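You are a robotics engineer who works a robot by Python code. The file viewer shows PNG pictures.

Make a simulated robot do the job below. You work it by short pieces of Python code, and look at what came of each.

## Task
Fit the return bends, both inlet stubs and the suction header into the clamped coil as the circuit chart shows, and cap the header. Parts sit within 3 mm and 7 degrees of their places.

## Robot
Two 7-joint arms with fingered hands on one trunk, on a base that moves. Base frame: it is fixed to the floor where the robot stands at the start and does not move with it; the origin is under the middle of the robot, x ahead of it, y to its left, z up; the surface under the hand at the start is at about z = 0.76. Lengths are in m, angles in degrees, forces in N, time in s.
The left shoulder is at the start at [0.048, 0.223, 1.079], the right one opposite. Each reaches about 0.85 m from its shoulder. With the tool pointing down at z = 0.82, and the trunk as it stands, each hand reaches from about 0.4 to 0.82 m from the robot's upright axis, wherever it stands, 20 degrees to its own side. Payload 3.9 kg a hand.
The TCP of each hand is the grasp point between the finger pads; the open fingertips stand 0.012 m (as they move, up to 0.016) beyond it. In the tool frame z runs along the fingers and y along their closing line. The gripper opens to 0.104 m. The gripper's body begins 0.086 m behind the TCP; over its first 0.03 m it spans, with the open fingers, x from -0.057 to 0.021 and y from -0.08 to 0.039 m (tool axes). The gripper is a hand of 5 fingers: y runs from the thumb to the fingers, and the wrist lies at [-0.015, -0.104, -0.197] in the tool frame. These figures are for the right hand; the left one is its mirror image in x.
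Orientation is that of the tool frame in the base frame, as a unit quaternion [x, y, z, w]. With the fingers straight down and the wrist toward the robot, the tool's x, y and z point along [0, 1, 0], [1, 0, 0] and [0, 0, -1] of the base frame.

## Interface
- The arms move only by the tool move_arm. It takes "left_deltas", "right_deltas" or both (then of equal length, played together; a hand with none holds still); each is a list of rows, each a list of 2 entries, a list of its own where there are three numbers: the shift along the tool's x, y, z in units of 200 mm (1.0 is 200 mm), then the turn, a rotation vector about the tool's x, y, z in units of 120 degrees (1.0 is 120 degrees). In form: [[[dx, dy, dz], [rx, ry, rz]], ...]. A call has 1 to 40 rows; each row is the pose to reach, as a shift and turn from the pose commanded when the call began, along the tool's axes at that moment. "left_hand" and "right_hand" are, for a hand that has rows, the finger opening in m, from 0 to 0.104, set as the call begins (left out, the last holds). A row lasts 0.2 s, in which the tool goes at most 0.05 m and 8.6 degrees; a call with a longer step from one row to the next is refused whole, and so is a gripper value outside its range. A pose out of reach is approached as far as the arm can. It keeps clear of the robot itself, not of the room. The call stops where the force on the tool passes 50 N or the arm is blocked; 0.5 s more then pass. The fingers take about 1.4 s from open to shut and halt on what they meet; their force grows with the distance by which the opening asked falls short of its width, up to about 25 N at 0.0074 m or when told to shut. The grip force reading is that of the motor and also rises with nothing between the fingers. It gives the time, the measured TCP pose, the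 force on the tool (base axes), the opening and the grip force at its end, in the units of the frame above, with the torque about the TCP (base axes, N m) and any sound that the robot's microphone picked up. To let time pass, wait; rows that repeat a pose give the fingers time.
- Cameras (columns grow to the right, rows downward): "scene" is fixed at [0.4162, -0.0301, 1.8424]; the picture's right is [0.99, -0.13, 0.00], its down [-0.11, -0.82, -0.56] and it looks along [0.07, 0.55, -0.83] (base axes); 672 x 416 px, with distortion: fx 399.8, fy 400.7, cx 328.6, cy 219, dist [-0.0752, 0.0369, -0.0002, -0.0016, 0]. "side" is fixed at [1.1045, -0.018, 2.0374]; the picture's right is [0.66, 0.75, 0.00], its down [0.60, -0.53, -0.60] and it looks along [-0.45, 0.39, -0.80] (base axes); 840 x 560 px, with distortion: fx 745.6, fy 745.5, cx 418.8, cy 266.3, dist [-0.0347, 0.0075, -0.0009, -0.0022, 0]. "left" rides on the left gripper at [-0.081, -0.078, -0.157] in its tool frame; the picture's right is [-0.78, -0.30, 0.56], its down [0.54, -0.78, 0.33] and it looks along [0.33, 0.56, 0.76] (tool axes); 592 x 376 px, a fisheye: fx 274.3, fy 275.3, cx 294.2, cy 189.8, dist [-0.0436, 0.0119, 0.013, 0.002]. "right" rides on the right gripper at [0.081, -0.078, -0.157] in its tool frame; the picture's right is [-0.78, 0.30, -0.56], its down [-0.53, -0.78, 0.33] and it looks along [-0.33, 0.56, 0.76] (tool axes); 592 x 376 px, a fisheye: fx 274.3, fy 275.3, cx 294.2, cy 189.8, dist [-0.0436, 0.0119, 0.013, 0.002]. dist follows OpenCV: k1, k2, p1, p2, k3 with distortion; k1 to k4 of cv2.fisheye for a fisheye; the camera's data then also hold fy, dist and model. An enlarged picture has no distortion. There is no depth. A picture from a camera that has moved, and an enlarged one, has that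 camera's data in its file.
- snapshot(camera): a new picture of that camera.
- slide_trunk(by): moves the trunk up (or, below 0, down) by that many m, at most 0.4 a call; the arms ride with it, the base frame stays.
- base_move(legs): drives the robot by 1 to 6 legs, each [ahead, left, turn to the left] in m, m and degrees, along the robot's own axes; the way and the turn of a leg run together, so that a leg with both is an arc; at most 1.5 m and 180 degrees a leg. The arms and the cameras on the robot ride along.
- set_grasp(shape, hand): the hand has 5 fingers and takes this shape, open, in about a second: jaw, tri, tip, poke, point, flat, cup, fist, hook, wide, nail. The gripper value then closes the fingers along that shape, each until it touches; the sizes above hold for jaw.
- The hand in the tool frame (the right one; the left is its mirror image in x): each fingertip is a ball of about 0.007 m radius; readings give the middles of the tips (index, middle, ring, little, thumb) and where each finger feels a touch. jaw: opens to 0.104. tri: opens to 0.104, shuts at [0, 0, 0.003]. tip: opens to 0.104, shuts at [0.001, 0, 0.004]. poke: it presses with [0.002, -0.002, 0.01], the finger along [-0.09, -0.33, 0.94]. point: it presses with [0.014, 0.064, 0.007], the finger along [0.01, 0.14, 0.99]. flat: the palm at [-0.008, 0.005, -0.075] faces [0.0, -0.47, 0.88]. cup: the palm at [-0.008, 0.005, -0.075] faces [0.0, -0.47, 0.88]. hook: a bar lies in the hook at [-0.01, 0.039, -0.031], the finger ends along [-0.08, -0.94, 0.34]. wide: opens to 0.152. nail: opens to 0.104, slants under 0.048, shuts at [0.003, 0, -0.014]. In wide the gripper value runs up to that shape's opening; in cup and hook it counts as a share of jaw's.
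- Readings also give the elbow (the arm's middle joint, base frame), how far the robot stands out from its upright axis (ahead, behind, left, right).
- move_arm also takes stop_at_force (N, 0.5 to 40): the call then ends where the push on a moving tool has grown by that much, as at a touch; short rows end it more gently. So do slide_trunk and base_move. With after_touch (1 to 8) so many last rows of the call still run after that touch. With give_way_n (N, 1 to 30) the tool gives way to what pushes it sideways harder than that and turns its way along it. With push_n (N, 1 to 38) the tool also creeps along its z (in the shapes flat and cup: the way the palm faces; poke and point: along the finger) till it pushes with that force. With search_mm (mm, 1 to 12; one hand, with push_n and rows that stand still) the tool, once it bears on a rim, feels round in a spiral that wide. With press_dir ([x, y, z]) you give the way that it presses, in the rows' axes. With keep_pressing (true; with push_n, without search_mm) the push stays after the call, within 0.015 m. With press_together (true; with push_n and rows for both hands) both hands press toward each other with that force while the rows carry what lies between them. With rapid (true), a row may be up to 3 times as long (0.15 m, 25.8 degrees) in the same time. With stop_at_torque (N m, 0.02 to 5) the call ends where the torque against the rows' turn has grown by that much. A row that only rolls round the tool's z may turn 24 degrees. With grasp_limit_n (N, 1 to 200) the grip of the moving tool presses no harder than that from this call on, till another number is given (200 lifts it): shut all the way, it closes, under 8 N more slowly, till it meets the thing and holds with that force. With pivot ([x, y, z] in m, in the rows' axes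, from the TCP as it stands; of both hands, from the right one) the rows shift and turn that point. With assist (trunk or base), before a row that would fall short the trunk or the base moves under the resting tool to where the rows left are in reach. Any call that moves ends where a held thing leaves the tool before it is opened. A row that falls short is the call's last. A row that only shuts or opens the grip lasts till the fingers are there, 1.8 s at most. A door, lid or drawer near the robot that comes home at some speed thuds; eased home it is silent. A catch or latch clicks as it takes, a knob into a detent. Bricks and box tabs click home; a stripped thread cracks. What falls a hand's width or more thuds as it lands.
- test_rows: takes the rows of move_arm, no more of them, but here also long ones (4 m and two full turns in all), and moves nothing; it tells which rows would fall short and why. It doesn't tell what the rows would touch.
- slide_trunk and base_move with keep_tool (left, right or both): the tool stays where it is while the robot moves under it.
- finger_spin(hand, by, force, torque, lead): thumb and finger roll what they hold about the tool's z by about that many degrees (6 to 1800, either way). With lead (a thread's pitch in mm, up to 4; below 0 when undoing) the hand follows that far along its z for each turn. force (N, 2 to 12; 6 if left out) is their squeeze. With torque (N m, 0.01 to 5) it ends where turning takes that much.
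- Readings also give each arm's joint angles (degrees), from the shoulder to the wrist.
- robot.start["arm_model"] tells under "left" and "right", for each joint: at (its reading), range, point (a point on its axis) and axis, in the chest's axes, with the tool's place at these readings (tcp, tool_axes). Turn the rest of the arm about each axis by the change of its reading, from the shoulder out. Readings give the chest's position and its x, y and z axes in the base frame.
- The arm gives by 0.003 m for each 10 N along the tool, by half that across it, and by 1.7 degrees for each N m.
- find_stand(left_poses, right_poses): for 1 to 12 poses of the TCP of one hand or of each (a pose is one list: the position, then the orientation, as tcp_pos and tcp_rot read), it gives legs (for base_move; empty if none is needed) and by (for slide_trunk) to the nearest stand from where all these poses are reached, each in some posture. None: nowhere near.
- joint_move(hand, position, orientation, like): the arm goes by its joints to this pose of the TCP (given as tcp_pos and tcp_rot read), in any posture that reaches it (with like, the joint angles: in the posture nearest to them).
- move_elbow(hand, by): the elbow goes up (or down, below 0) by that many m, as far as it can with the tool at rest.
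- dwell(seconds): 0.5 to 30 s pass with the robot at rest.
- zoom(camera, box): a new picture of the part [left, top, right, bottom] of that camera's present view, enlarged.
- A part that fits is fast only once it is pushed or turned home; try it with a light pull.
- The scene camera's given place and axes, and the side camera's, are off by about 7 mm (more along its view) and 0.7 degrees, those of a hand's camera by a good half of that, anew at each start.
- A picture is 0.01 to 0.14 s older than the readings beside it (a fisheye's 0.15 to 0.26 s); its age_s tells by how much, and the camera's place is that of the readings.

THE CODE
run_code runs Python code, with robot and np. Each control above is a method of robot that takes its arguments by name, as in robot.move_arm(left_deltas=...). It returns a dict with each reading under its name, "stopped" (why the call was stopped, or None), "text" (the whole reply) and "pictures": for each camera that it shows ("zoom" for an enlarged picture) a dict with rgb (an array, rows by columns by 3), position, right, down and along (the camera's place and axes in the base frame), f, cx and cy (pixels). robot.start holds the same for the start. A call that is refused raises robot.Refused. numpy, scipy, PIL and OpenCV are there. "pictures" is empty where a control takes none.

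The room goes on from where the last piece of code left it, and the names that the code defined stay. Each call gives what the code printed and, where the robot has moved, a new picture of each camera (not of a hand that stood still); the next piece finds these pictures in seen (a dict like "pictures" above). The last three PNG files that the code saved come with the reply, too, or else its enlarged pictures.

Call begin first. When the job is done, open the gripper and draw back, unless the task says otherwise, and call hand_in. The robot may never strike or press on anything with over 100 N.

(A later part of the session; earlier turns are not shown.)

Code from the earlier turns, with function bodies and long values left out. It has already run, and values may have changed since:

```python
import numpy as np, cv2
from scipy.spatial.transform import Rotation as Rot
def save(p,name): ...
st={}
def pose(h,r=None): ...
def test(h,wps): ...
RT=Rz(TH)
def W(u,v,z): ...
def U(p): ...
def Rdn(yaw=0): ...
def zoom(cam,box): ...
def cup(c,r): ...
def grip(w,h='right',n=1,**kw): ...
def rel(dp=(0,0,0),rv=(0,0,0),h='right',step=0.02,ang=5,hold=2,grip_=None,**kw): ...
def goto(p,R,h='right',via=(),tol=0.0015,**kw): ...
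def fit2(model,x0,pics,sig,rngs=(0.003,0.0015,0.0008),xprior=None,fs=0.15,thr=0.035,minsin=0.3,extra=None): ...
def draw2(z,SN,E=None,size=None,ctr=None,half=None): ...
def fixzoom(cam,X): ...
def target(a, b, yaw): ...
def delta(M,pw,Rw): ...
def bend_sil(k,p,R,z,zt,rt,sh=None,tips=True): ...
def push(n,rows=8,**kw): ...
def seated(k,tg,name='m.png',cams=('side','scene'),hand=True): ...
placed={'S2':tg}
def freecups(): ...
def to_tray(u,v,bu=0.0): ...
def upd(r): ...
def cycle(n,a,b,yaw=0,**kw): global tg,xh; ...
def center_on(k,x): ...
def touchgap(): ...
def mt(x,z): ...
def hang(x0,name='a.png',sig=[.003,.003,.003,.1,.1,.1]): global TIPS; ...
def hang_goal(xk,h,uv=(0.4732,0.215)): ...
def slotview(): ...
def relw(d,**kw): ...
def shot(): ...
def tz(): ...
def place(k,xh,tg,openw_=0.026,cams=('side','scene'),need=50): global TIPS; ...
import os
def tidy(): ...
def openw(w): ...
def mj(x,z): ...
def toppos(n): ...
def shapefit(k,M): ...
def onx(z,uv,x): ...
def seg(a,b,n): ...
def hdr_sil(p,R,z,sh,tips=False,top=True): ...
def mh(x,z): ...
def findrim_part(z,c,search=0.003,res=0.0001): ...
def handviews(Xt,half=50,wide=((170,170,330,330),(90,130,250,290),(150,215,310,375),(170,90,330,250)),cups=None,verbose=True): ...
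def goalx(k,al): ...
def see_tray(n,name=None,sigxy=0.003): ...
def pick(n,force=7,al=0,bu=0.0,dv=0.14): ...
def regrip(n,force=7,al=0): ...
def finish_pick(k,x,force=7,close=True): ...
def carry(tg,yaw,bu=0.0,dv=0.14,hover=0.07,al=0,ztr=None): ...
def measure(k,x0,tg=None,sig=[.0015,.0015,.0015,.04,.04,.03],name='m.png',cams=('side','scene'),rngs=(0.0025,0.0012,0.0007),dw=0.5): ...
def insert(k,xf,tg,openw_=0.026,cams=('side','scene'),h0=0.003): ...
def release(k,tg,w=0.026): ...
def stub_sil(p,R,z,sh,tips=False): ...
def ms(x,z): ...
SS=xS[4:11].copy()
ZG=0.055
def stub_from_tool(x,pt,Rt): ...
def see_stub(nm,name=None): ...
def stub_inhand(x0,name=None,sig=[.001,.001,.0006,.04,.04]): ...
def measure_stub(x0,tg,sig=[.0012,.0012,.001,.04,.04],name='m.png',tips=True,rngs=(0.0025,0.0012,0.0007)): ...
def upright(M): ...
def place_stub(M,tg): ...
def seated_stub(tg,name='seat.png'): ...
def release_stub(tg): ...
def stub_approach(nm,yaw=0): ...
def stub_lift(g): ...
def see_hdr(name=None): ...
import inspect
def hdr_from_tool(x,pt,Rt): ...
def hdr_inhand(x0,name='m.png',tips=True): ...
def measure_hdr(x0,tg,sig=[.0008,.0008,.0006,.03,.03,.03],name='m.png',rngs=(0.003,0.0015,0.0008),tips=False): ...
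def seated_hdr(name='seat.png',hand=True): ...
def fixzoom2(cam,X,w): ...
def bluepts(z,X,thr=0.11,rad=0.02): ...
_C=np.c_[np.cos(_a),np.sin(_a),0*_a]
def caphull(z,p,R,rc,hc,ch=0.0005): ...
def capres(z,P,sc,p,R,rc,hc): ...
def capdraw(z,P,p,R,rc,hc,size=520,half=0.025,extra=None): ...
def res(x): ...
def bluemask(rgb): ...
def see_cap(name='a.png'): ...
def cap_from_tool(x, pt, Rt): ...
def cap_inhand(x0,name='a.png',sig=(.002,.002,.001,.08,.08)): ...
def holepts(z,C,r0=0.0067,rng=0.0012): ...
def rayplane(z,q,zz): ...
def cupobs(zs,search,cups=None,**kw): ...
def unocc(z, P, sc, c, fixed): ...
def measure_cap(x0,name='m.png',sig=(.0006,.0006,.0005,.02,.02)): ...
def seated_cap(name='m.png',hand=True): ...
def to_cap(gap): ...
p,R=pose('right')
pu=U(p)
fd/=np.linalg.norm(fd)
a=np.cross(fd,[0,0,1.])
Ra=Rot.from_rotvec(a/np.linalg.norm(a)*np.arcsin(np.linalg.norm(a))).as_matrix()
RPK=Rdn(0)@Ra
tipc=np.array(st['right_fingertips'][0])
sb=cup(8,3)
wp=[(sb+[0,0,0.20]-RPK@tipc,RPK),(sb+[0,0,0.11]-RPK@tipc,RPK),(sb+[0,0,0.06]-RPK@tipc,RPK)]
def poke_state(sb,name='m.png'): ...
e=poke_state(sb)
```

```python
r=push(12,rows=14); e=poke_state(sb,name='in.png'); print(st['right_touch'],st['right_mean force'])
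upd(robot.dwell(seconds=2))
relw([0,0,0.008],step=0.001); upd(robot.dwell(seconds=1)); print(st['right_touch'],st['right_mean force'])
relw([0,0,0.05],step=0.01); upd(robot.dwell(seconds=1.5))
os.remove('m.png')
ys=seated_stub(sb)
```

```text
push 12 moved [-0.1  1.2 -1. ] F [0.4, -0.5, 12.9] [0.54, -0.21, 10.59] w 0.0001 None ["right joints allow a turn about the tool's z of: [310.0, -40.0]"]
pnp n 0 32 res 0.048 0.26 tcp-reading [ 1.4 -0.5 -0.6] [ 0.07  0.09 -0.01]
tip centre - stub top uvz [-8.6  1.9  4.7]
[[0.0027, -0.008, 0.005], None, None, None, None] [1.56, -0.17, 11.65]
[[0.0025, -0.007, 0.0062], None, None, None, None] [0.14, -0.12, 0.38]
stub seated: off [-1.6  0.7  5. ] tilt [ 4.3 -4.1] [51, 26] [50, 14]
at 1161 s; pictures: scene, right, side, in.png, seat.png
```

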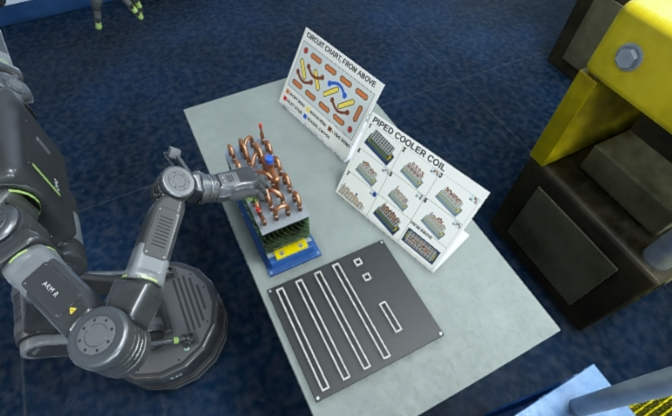

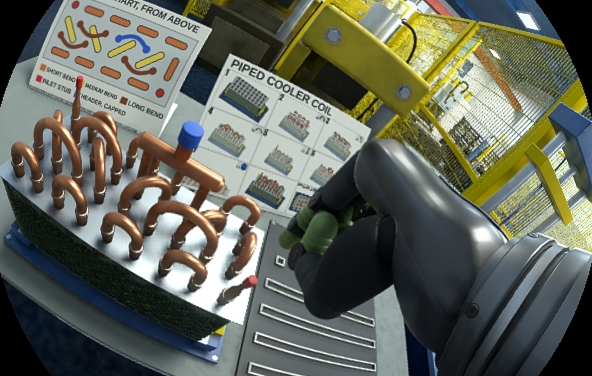

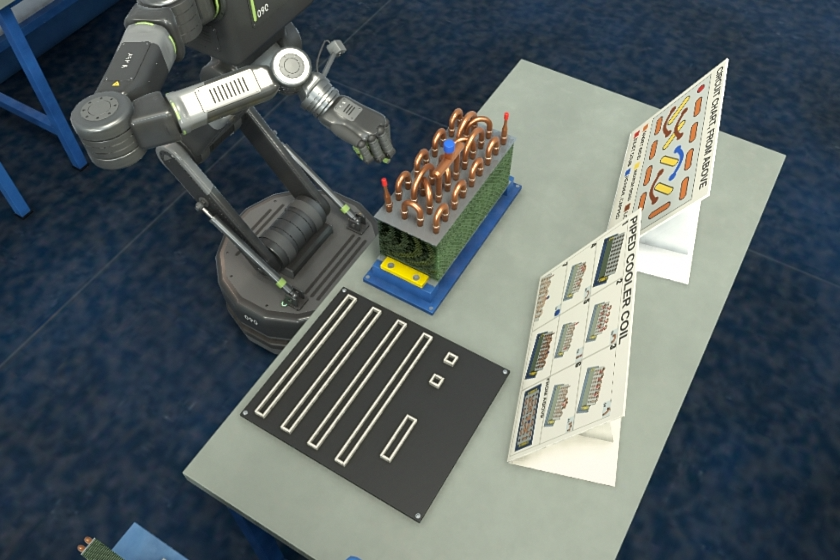

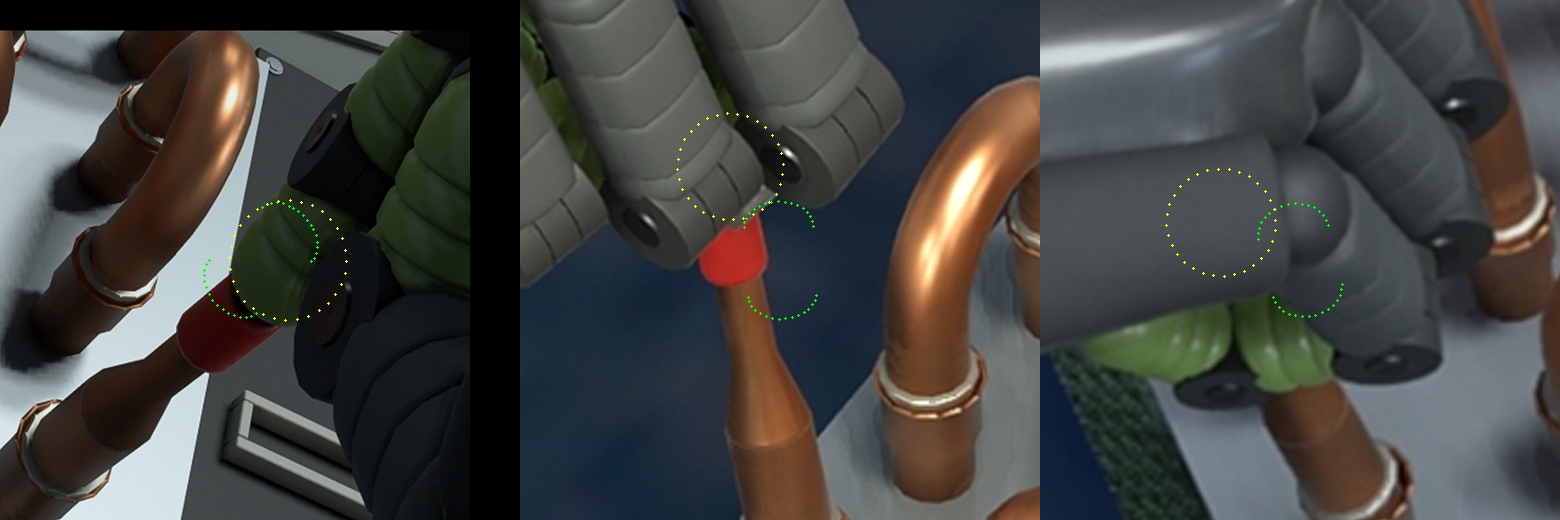

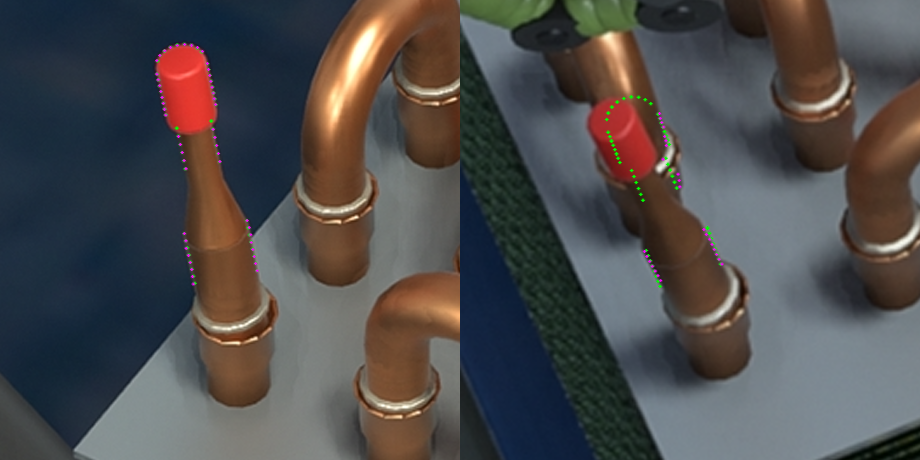

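```python
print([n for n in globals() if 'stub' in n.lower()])
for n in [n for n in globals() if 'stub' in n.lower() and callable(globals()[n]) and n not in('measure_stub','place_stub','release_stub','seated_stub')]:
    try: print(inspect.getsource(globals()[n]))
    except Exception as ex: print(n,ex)
def lean_stub(tg,y0,name='seat.png',hand=True):
    pics=[]
    if hand:
        p,R=pose('right'); zr,pt,Rt=handviews(R.T@(tg+[0,0,0.03]-p),half=50,wide=((170,170,330,330),(90,130,250,290),(60,170,220,330),(150,215,310,375),(130,90,290,250)),verbose=False); pics=[zr]
    pics+=[fixzoom(c,tg+[0,0,0.025]) for c in('side','scene')]
    def m(y,z): return stub_sil(tg+RT@y[:3],RT@Rot.from_rotvec([y[3],y[4],0]).as_matrix(),z,SS)
    y,info=fit2(m,np.array(y0,float),pics,[.001,.001,.001,.04,.04],rngs=(0.002,0.0012,0.0007))
    print('stub: off',np.round(y[:3]*1000,1),'tilt',np.round(np.degrees(y[3:]),1),info['n'],info['inl'])
    if name: save(np.hstack([draw2(z,m(y,z),E,460,tg+[0,0,0.026],0.045) for z,E in zip(pics,info['E'])]),name)
    return y
os.remove('in.png')
ys=lean_stub(sb,[-0.001,0,0.0005,0,np.radians(-8)])
```

```text
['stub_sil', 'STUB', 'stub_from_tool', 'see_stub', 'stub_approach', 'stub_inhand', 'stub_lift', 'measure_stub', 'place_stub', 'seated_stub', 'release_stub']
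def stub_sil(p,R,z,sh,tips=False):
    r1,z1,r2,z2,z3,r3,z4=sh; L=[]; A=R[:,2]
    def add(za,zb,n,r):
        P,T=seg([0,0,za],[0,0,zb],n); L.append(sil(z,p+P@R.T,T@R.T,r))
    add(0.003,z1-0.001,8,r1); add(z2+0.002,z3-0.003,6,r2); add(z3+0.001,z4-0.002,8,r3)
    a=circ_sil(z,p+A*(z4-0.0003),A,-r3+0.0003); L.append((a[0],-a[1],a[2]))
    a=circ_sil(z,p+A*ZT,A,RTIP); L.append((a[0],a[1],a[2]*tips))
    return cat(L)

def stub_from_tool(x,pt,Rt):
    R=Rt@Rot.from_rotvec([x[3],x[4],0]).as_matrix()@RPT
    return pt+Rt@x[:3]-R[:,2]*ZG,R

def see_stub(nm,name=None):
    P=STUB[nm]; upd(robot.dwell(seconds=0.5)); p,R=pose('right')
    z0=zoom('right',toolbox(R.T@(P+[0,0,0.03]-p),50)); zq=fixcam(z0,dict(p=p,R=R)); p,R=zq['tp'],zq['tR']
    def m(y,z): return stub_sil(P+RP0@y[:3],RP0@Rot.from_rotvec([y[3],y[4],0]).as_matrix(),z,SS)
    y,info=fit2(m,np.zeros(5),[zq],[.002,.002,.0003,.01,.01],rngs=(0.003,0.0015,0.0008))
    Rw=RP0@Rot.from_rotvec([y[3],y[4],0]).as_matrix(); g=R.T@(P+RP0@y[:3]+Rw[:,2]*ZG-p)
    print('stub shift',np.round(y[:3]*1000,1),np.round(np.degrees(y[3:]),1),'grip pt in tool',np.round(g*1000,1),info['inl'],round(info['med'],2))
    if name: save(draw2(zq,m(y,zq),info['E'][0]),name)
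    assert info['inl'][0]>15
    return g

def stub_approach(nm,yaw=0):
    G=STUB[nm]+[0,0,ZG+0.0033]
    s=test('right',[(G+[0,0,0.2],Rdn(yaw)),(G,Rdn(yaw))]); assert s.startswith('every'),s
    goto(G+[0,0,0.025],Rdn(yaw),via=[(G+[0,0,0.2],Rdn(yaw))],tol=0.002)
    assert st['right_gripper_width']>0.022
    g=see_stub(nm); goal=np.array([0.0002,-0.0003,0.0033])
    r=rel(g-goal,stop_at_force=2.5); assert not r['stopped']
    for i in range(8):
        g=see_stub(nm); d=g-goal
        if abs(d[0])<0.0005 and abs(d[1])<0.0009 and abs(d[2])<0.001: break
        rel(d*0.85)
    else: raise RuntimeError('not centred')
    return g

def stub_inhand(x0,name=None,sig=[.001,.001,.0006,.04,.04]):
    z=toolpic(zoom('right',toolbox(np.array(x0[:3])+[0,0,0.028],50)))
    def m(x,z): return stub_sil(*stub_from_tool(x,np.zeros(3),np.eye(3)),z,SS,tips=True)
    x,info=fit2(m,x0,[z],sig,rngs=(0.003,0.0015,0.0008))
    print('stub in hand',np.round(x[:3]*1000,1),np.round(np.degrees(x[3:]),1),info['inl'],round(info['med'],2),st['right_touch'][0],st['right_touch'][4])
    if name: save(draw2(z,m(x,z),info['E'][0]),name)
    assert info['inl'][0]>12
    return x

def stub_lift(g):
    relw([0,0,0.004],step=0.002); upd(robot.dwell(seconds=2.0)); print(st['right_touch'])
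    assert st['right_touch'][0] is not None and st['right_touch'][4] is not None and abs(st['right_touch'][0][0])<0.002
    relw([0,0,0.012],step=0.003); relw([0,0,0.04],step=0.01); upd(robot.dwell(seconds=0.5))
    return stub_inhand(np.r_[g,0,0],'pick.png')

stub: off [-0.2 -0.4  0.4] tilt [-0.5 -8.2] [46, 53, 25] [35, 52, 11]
at 1161 s; pictures: seat.png
```

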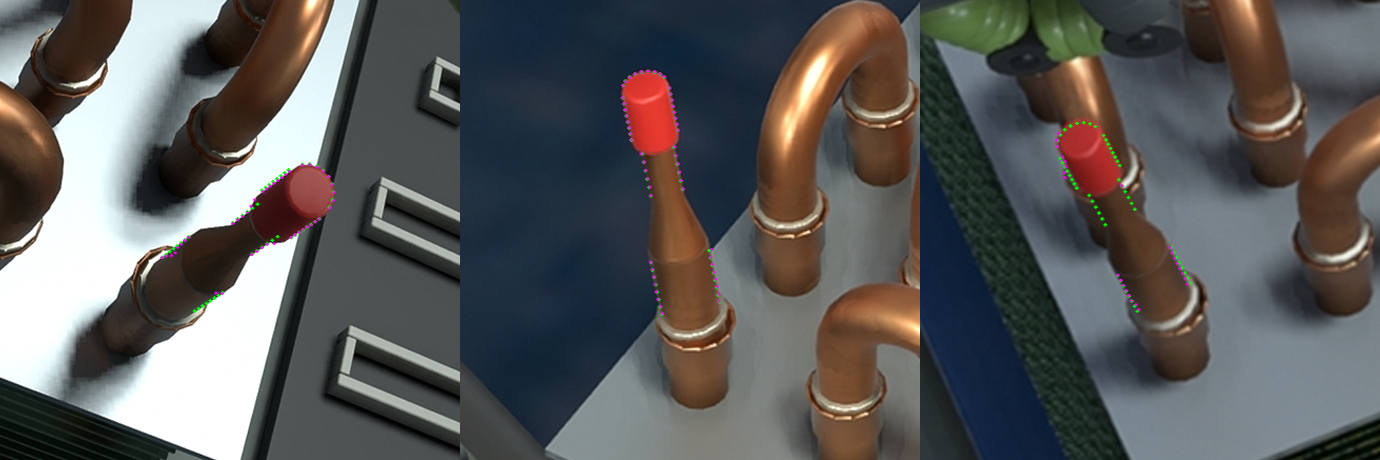

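```python
print(ZG)
goto(sb+[0,0,0.19],Rdn(0),via=[(pose('right')[0]+[0,0,0.05],RPK)],tol=0.004)
upd(robot.set_grasp(shape='tip',hand='right')); upd(robot.dwell(seconds=1))
openw(0.036); print(st['right_shape'],st['right_fingertips'],st['right_gripper_width'])
G=sb+RT@np.array([-0.004,0,ZG+0.0033])
print(test('right',[(G+[0,0,0.03],Rdn(0)),(G,Rdn(0))]))
goto(G+[0,0,0.03],Rdn(0),tol=0.002); upd(robot.dwell(seconds=0.6))
ys=lean_stub(sb,ys)
```

```text
0.055
tip [[0.0005, 0.0245, 0.0042], [-0.0089, -0.004, -0.0475], [-0.0252, -0.0075, -0.0546], [-0.036, -0.0081, -0.0616], [-0.0006, -0.0254, 0.0026]] 0.0364
every row is in reach
right fingertips at the last pose, as now bent (base frame): [[0.357, 0.579, 1.017], [0.332, 0.561, 1.068], [0.334, 0.545, 1.076], [0.337, 0.534, 1.083], [0.308, 0.563, 1.018]]
stub: off [-0.6  0.1  0.3] tilt [-0.1 -7.9] [39, 53, 26] [35, 53, 13]
at 1169 s; pictures: scene, right, side, seat.png
```

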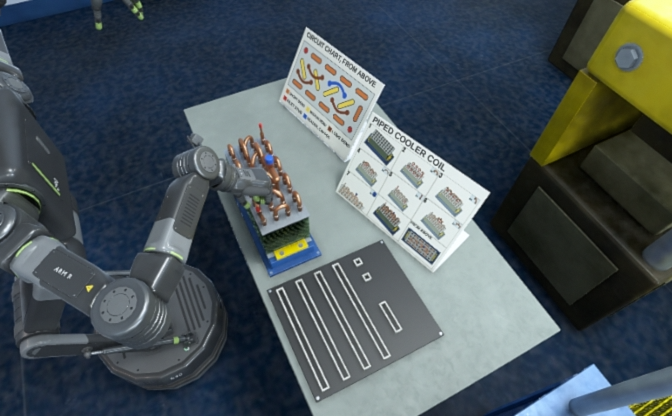

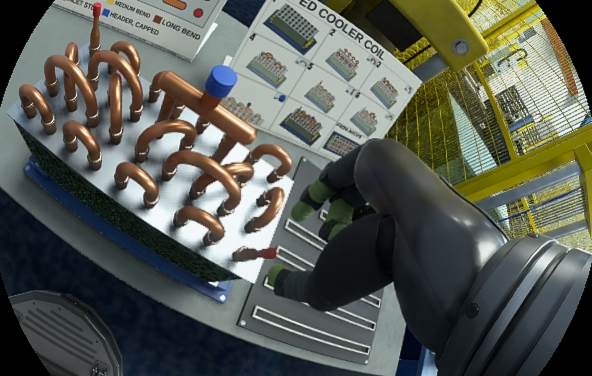

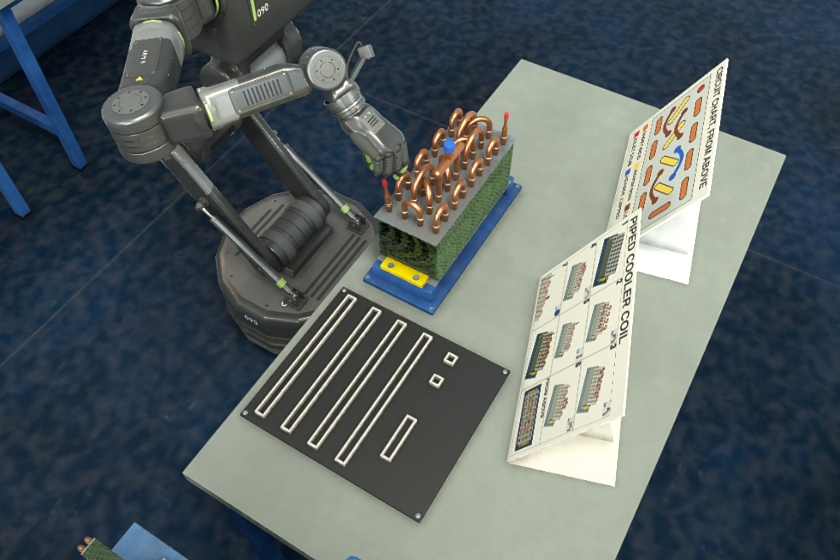

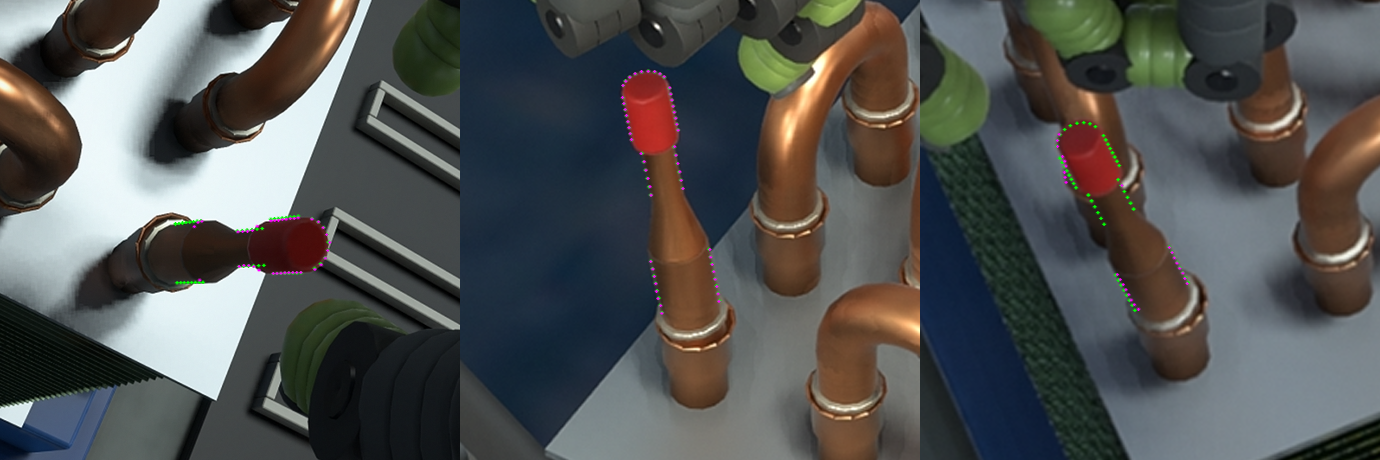

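```python
WIDE=((170,170,330,330),(90,130,250,290),(60,170,220,330),(150,215,310,375),(130,90,290,250))
def axis_in_tool(tg,goal=np.array([0.0,-0.0003,0.0033])):
    upd(robot.dwell(seconds=0.6))
    zr,pt,Rt=handviews(np.array([0,0,0.03]),half=50,wide=WIDE,verbose=False)
    g=Rt.T@(tg+[0,0,ZG]-pt); print('upright grip point in tool',np.round(g*1000,1)); return g-goal
d=axis_in_tool(sb); r=rel(d-[0,0.002,0],step=0.006,stop_at_force=1.5); assert not r['stopped']
for i in range(6):
    d=axis_in_tool(sb)
    if abs(d[0])<0.0005 and abs(d[1])<0.001 and abs(d[2])<0.0015: break
    rel(d*0.75,step=0.002)
print(st['right_touch'])
for w in (0.026,0.021,0.016):
    grip(w,grasp_limit_n=4); upd(robot.dwell(seconds=0.8)); print(w,st['right_gripper_width'],st['right_touch'])
upd(robot.dwell(seconds=1))
ys=lean_stub(sb,[0,0,0,0,0])
```

```text
upright grip point in tool [-0.5  3.7 32.6]
upright grip point in tool [1.4 1.9 3.3]
upright grip point in tool [ 0.8 -0.   3.3]
upright grip point in tool [-0.8 -0.5  2.8]
upright grip point in tool [-0.5 -0.1  3.3]
[None, None, None, None, None]
0.026 0.0283 [None, None, None, None, None]
0.021 0.0206 [None, None, None, None, None]
0.016 0.0158 [None, None, None, None, None]
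stub: off [ 0.1  0.1 -0.9] tilt [ 0.  -0.1] [48, 24, 22] [40, 24, 21]
at 1184 s; pictures: scene, right, side, seat.png
```

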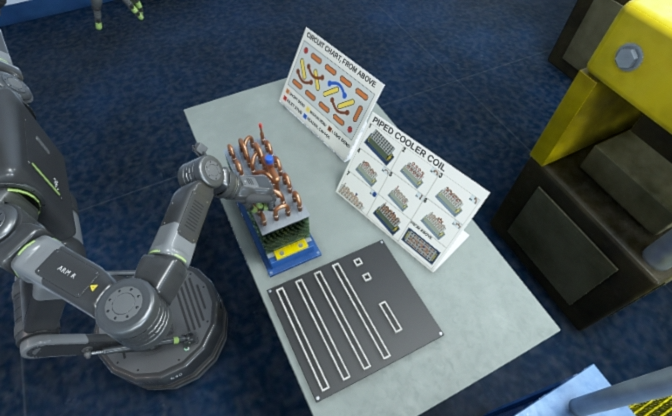

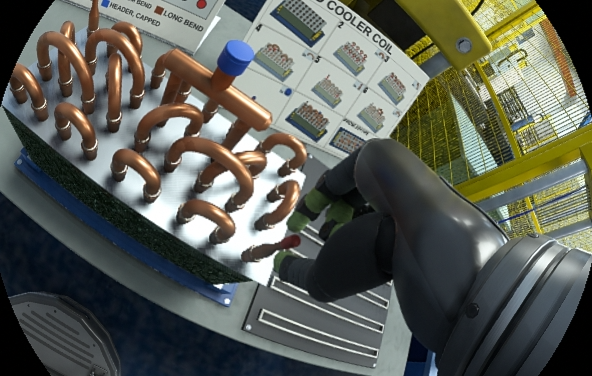

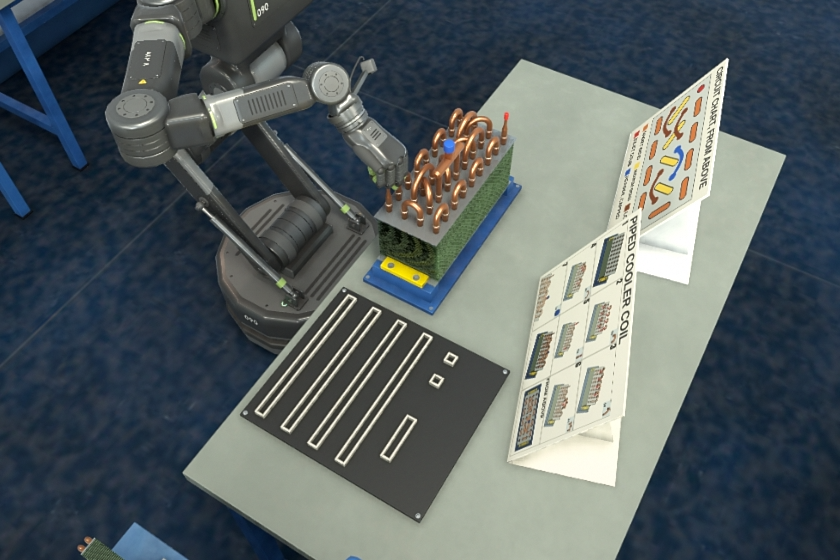

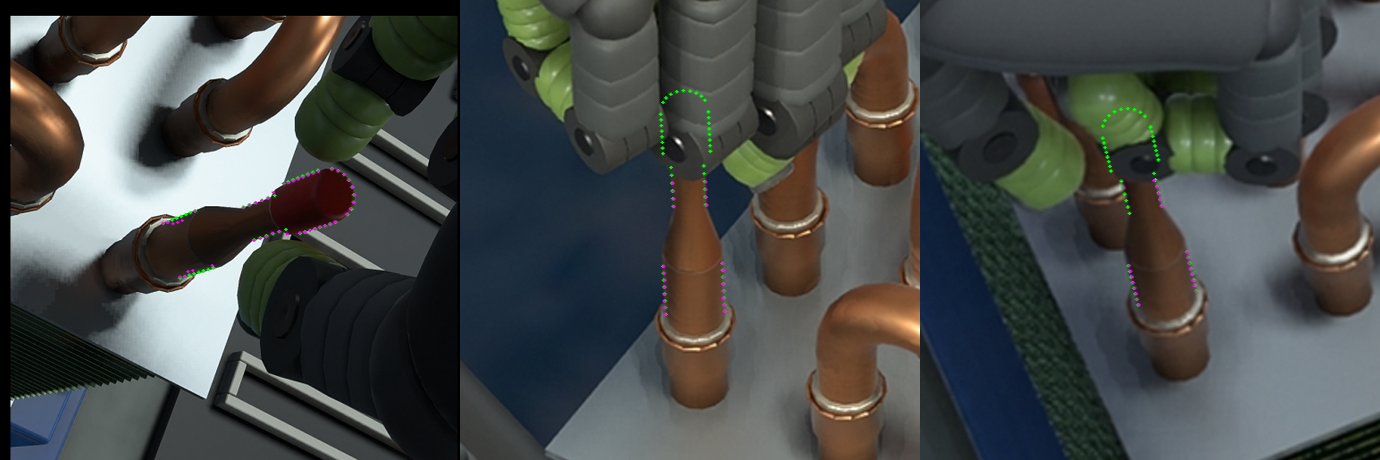

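```python
grip(0.0,grasp_limit_n=6); upd(robot.dwell(seconds=1.0)); print(st['right_grip_force'],st['right_touch'],st['right_mean force'])
assert st['right_touch'][0] is not None and st['right_touch'][4] is not None and abs(st['right_touch'][0][0])<0.002
grip(0.0,grasp_limit_n=14); upd(robot.dwell(seconds=0.8)); print(st['right_grip_force'],st['right_touch'],st['right_mean force'])
r=relw([0,0,-0.004],step=0.0007,stop_at_force=7,hold=0); upd(robot.dwell(seconds=2.0)); print(st['right_grip_force'],st['right_touch'],st['right_mean force'])
ys=lean_stub(sb,[0,0,0,0,0])
```

```text
6.2 [[0.0012, 0.0042, 0.004], None, None, None, [-0.0005, -0.0055, 0.003]] [0.27, -0.11, 0.09]
6.3 [[0.0003, 0.0045, 0.0037], None, None, None, [0.0003, -0.005, 0.003]] [0.36, 0.08, -0.2]
STOP stopped in row 6 (right hand): the held thing left the tool; the commanded pose is now the measured one
14.1 [None, None, None, None, None] [-0.2, 0.35, -0.19]
stub: off [ 0.6 -1.4 -0.3] tilt [ 7.3 -0.8] [15, 28, 17] [9, 26, 11]
at 1192 s; pictures: scene, right, side, seat.png
```

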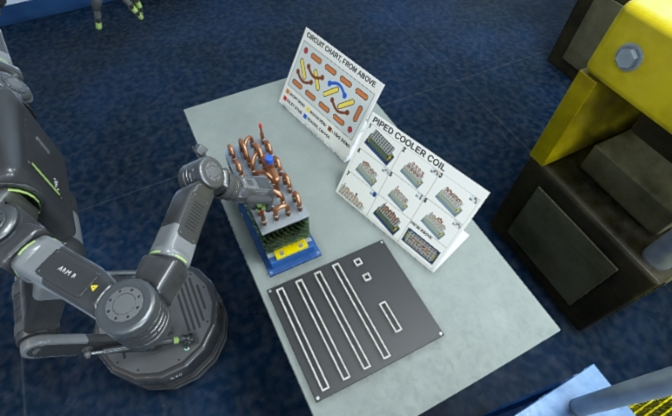

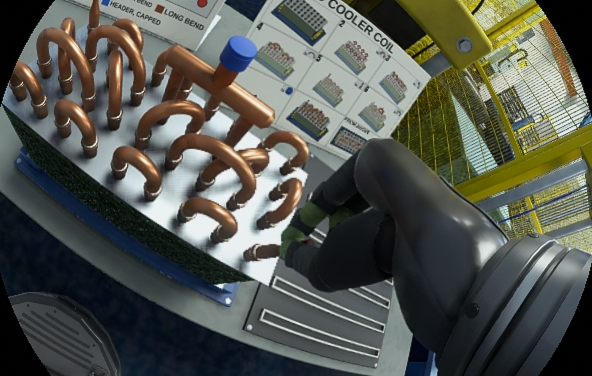

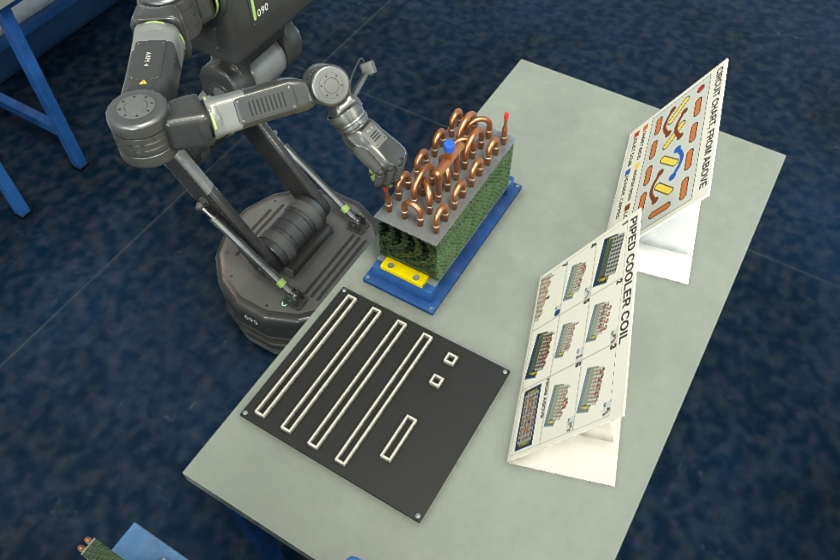

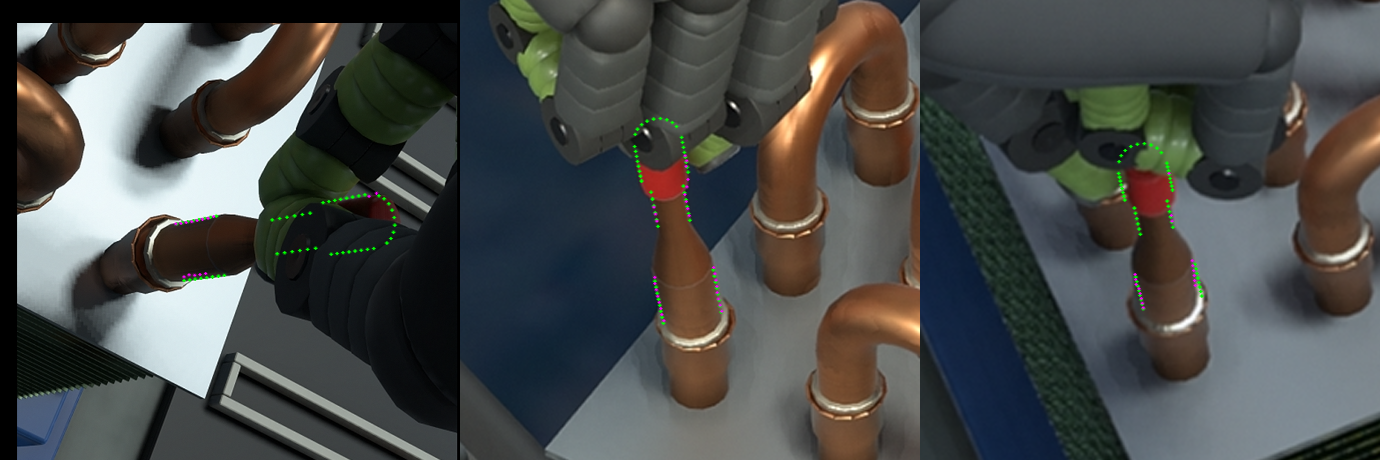

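```python
grip(0.03,grasp_limit_n=5); upd(robot.dwell(seconds=1.0)); print(st['right_gripper_width'],st['right_touch'],st['right_fingertips'])
assert st['right_gripper_width']>0.025
ys=lean_stub(sb,[0,-0.0008,0.0003,np.radians(8),0])
```

```text
0.0322 [None, None, None, None, None] [[0.0004, 0.0225, 0.0044], [-0.0074, -0.0038, -0.0475], [-0.025, -0.0067, -0.0555], [-0.0363, -0.0082, -0.0622], [0.0003, -0.0235, 0.0019]]
stub: off [-0.2 -0.3 -0.1] tilt [8.5 0.4] [47, 30, 24] [37, 27, 15]
at 1194 s; pictures: scene, right, side, seat.png
```

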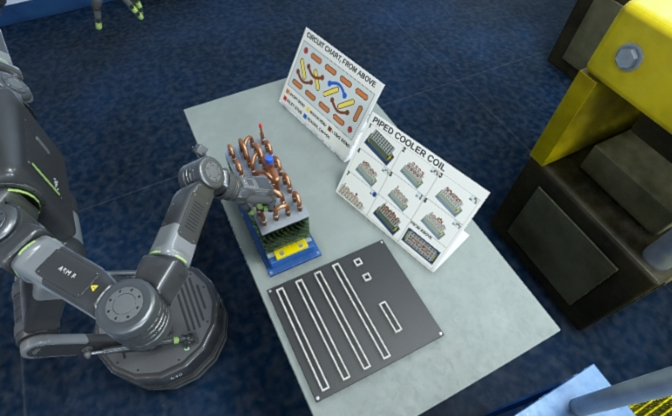

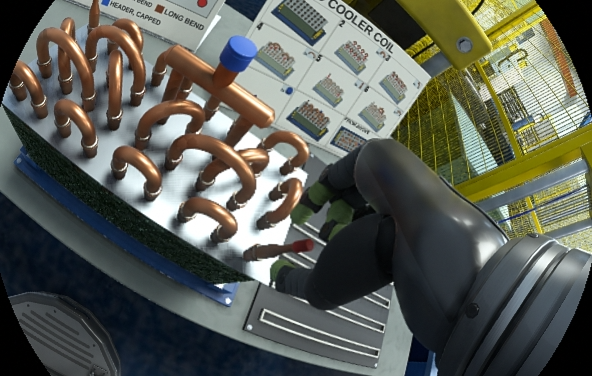

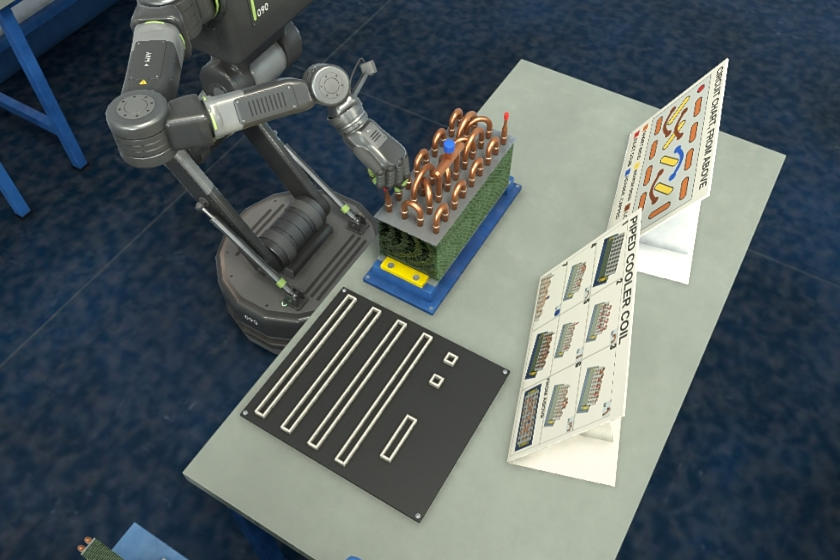

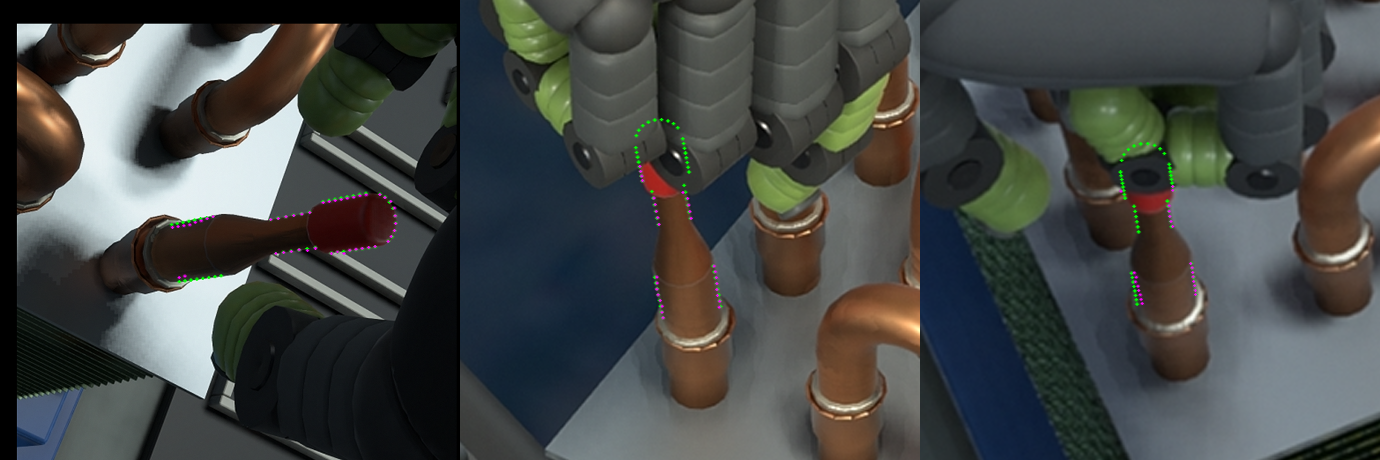

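```python
gl=RT@(ys[:3]+Rot.from_rotvec([ys[3],ys[4],0]).as_matrix()@np.array([0,0,ZG])-[0,0,ZG]); print(np.round(RT.T@gl*1000,1))
for i in range(8):
    d=axis_in_tool(sb+gl)
    if abs(d[0])<0.0005 and abs(d[1])<0.001 and abs(d[2])<0.001: break
    rel(d*(0.95 if i==0 else 0.75),step=0.002)
else: raise RuntimeError('not centred')
grip(0.016,grasp_limit_n=5); upd(robot.dwell(seconds=0.6)); print(st['right_touch'])
grip(0.0,grasp_limit_n=5); upd(robot.dwell(seconds=1.0)); print(st['right_grip_force'],st['right_touch'],st['right_mean force'])
assert st['right_touch'][0] is not None and st['right_touch'][4] is not None
rel(-pose('right')[1].T@gl*0.9,step=0.0015,stop_at_force=2.5); upd(robot.dwell(seconds=0.6)); print(st['right_touch'],st['right_mean force'])
ys=lean_stub(sb,[0,0,0,0,0])
```

```text
[ 0.1 -8.4 -0.7]
upright grip point in tool [-8.9  0.6  0.2]
upright grip point in tool [-0.6 -0.3  3.7]
upright grip point in tool [ 0.9 -0.2  3.2]
upright grip point in tool [ 0.2 -0.3  2.8]
[None, None, None, None, None]
5.3 [[0.0013, 0.0052, 0.0042], None, None, None, [0.0004, -0.003, 0.0026]] [-0.23, 0.03, -0.09]
[[0.0014, 0.0053, 0.0038], None, None, None, [-0.0002, -0.003, 0.0026]] [0.14, 0.15, -0.13]
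stub: off [0.2 0.3 0.3] tilt [-0.5  0.8] [29, 27, 24] [20, 25, 22]
at 1206 s; pictures: scene, right, side, seat.png
```

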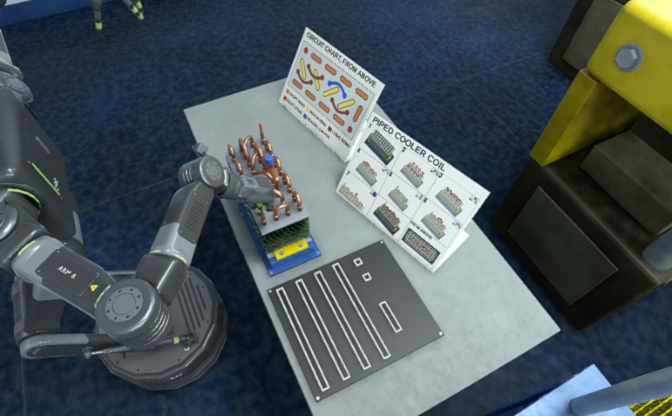

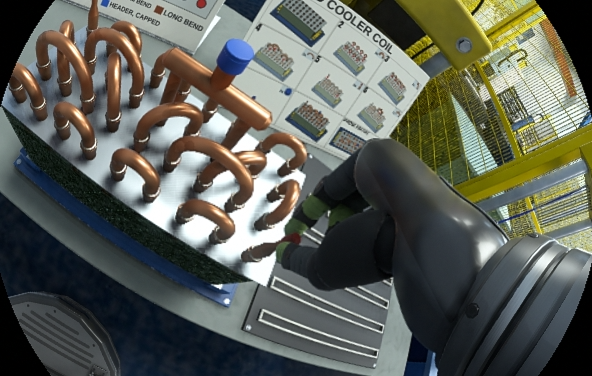

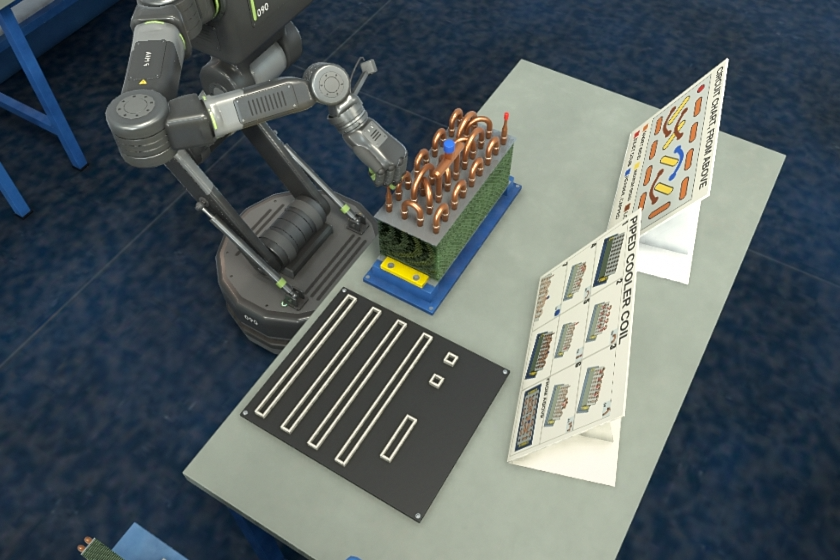

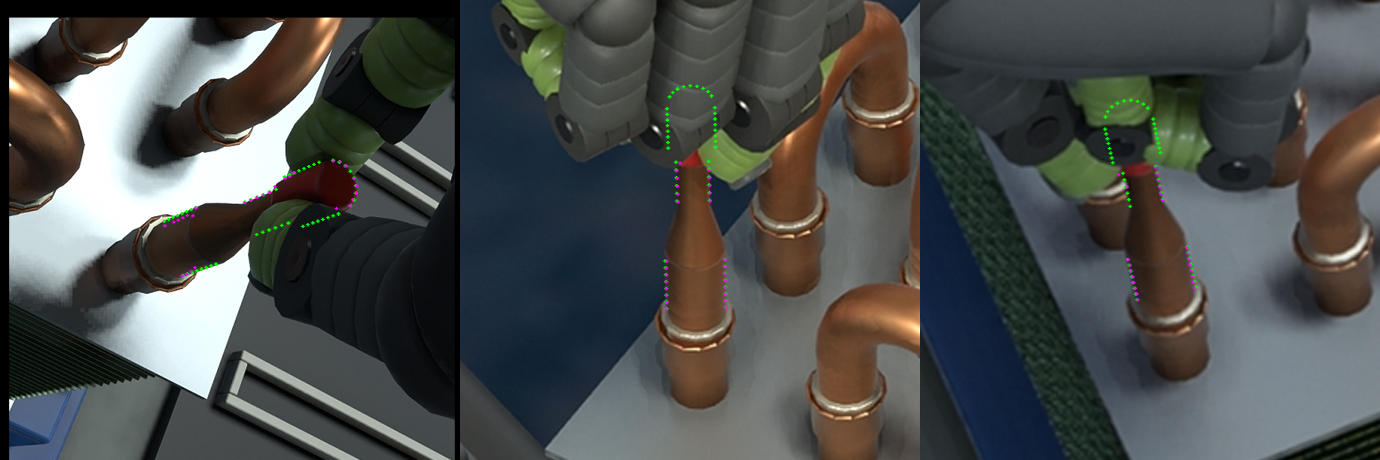

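```python
r=relw([0,0,-0.0012],step=0.0006,stop_at_force=1.5); upd(robot.dwell(seconds=0.5)); print(st['right_touch'],st['right_mean force'])
grip(0.015); upd(robot.dwell(seconds=0.8)); openw(0.028); print(st['right_touch'])
relw([0,0,0.045],step=0.01); upd(robot.dwell(seconds=1.5))
ys=lean_stub(sb,[0,0,0,0,0])
```

```text
[[0.0011, 0.0047, 0.0041], None, None, None, [0.0003, -0.0024, 0.0028]] [0.21, -0.22, 0.3]
[None, None, None, None, None]
stub: off [ 0.   0.3 -0.2] tilt [-0.2 -0.1] [40, 53, 34] [35, 51, 30]
at 1214 s; pictures: scene, right, side, seat.png
```

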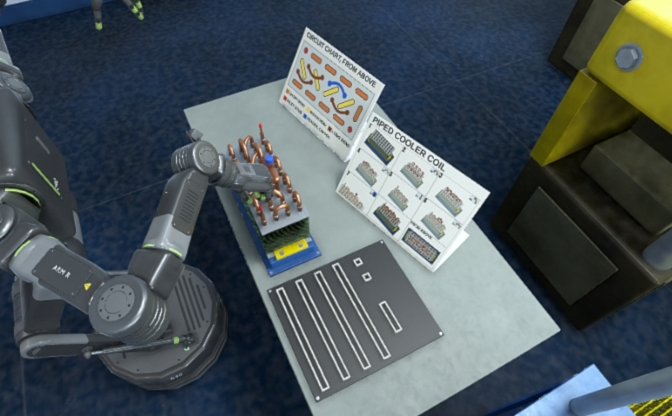

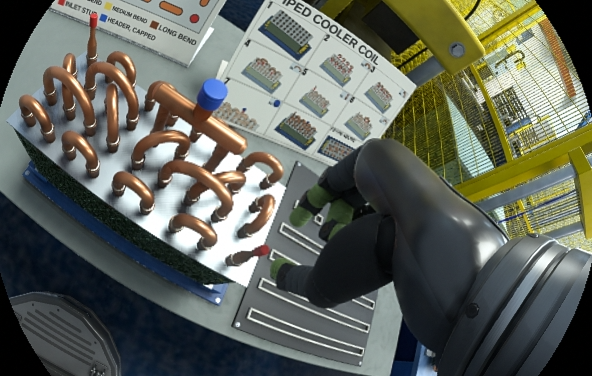

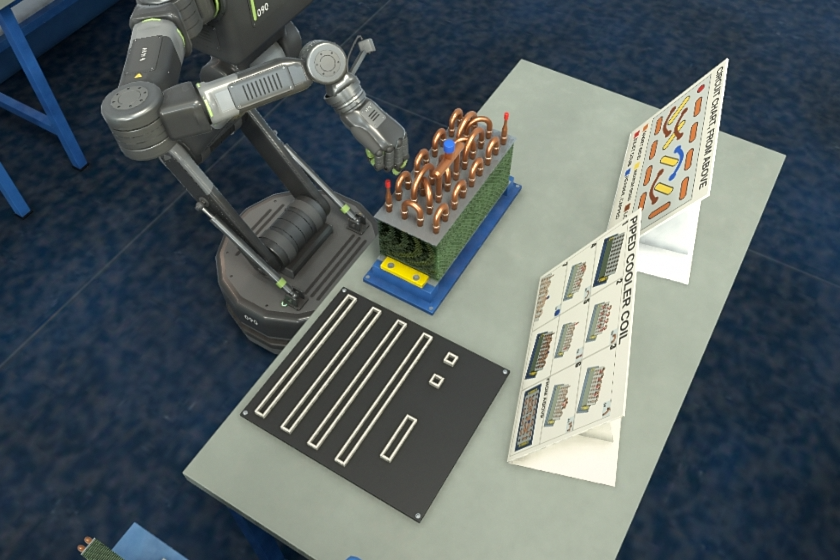

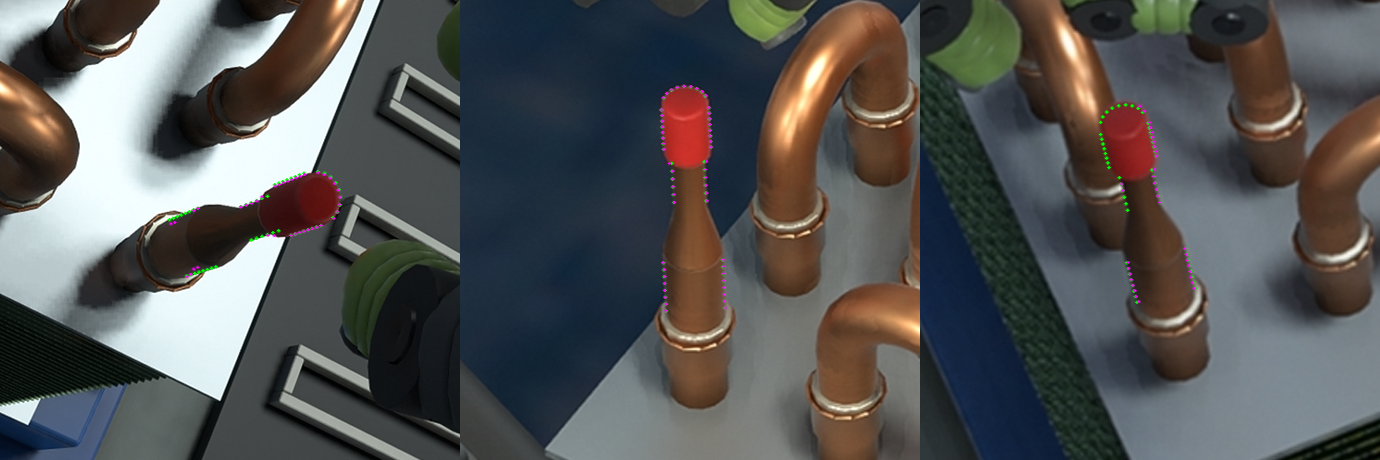

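```python
goto(W(0.50,0.44,1.16),Rdn(0),tol=0.004)
upd(robot.set_grasp(shape='jaw',hand='right')); grip(0.104,grasp_limit_n=200)
goto(W(0.53,0.47,1.17),Rdn(0),tol=0.004); upd(robot.dwell(seconds=1))
print(placed.keys() if isinstance(placed,dict) else placed)
zz=zoom('right',[40,0,260,150]); save(zz['rgb'],'a.png')
zz=zoom('right',[40,110,300,370]); save(zz['rgb'],'b.png')
zz=zoom('side',[360,95,540,260]); save(zz['rgb'],'c.png')
os.remove('seat.png')
```

```text
dict_keys(['S2', 'S0', 'S1', 'S3', 'S4', 'S8', 'S7', 'S6', 'S5', 'M3', 'M2', 'M1', 'M0', 'L1', 'L0', 'L2'])
at 1220 s; pictures: scene, right, side, a.png, b.png, c.png
```

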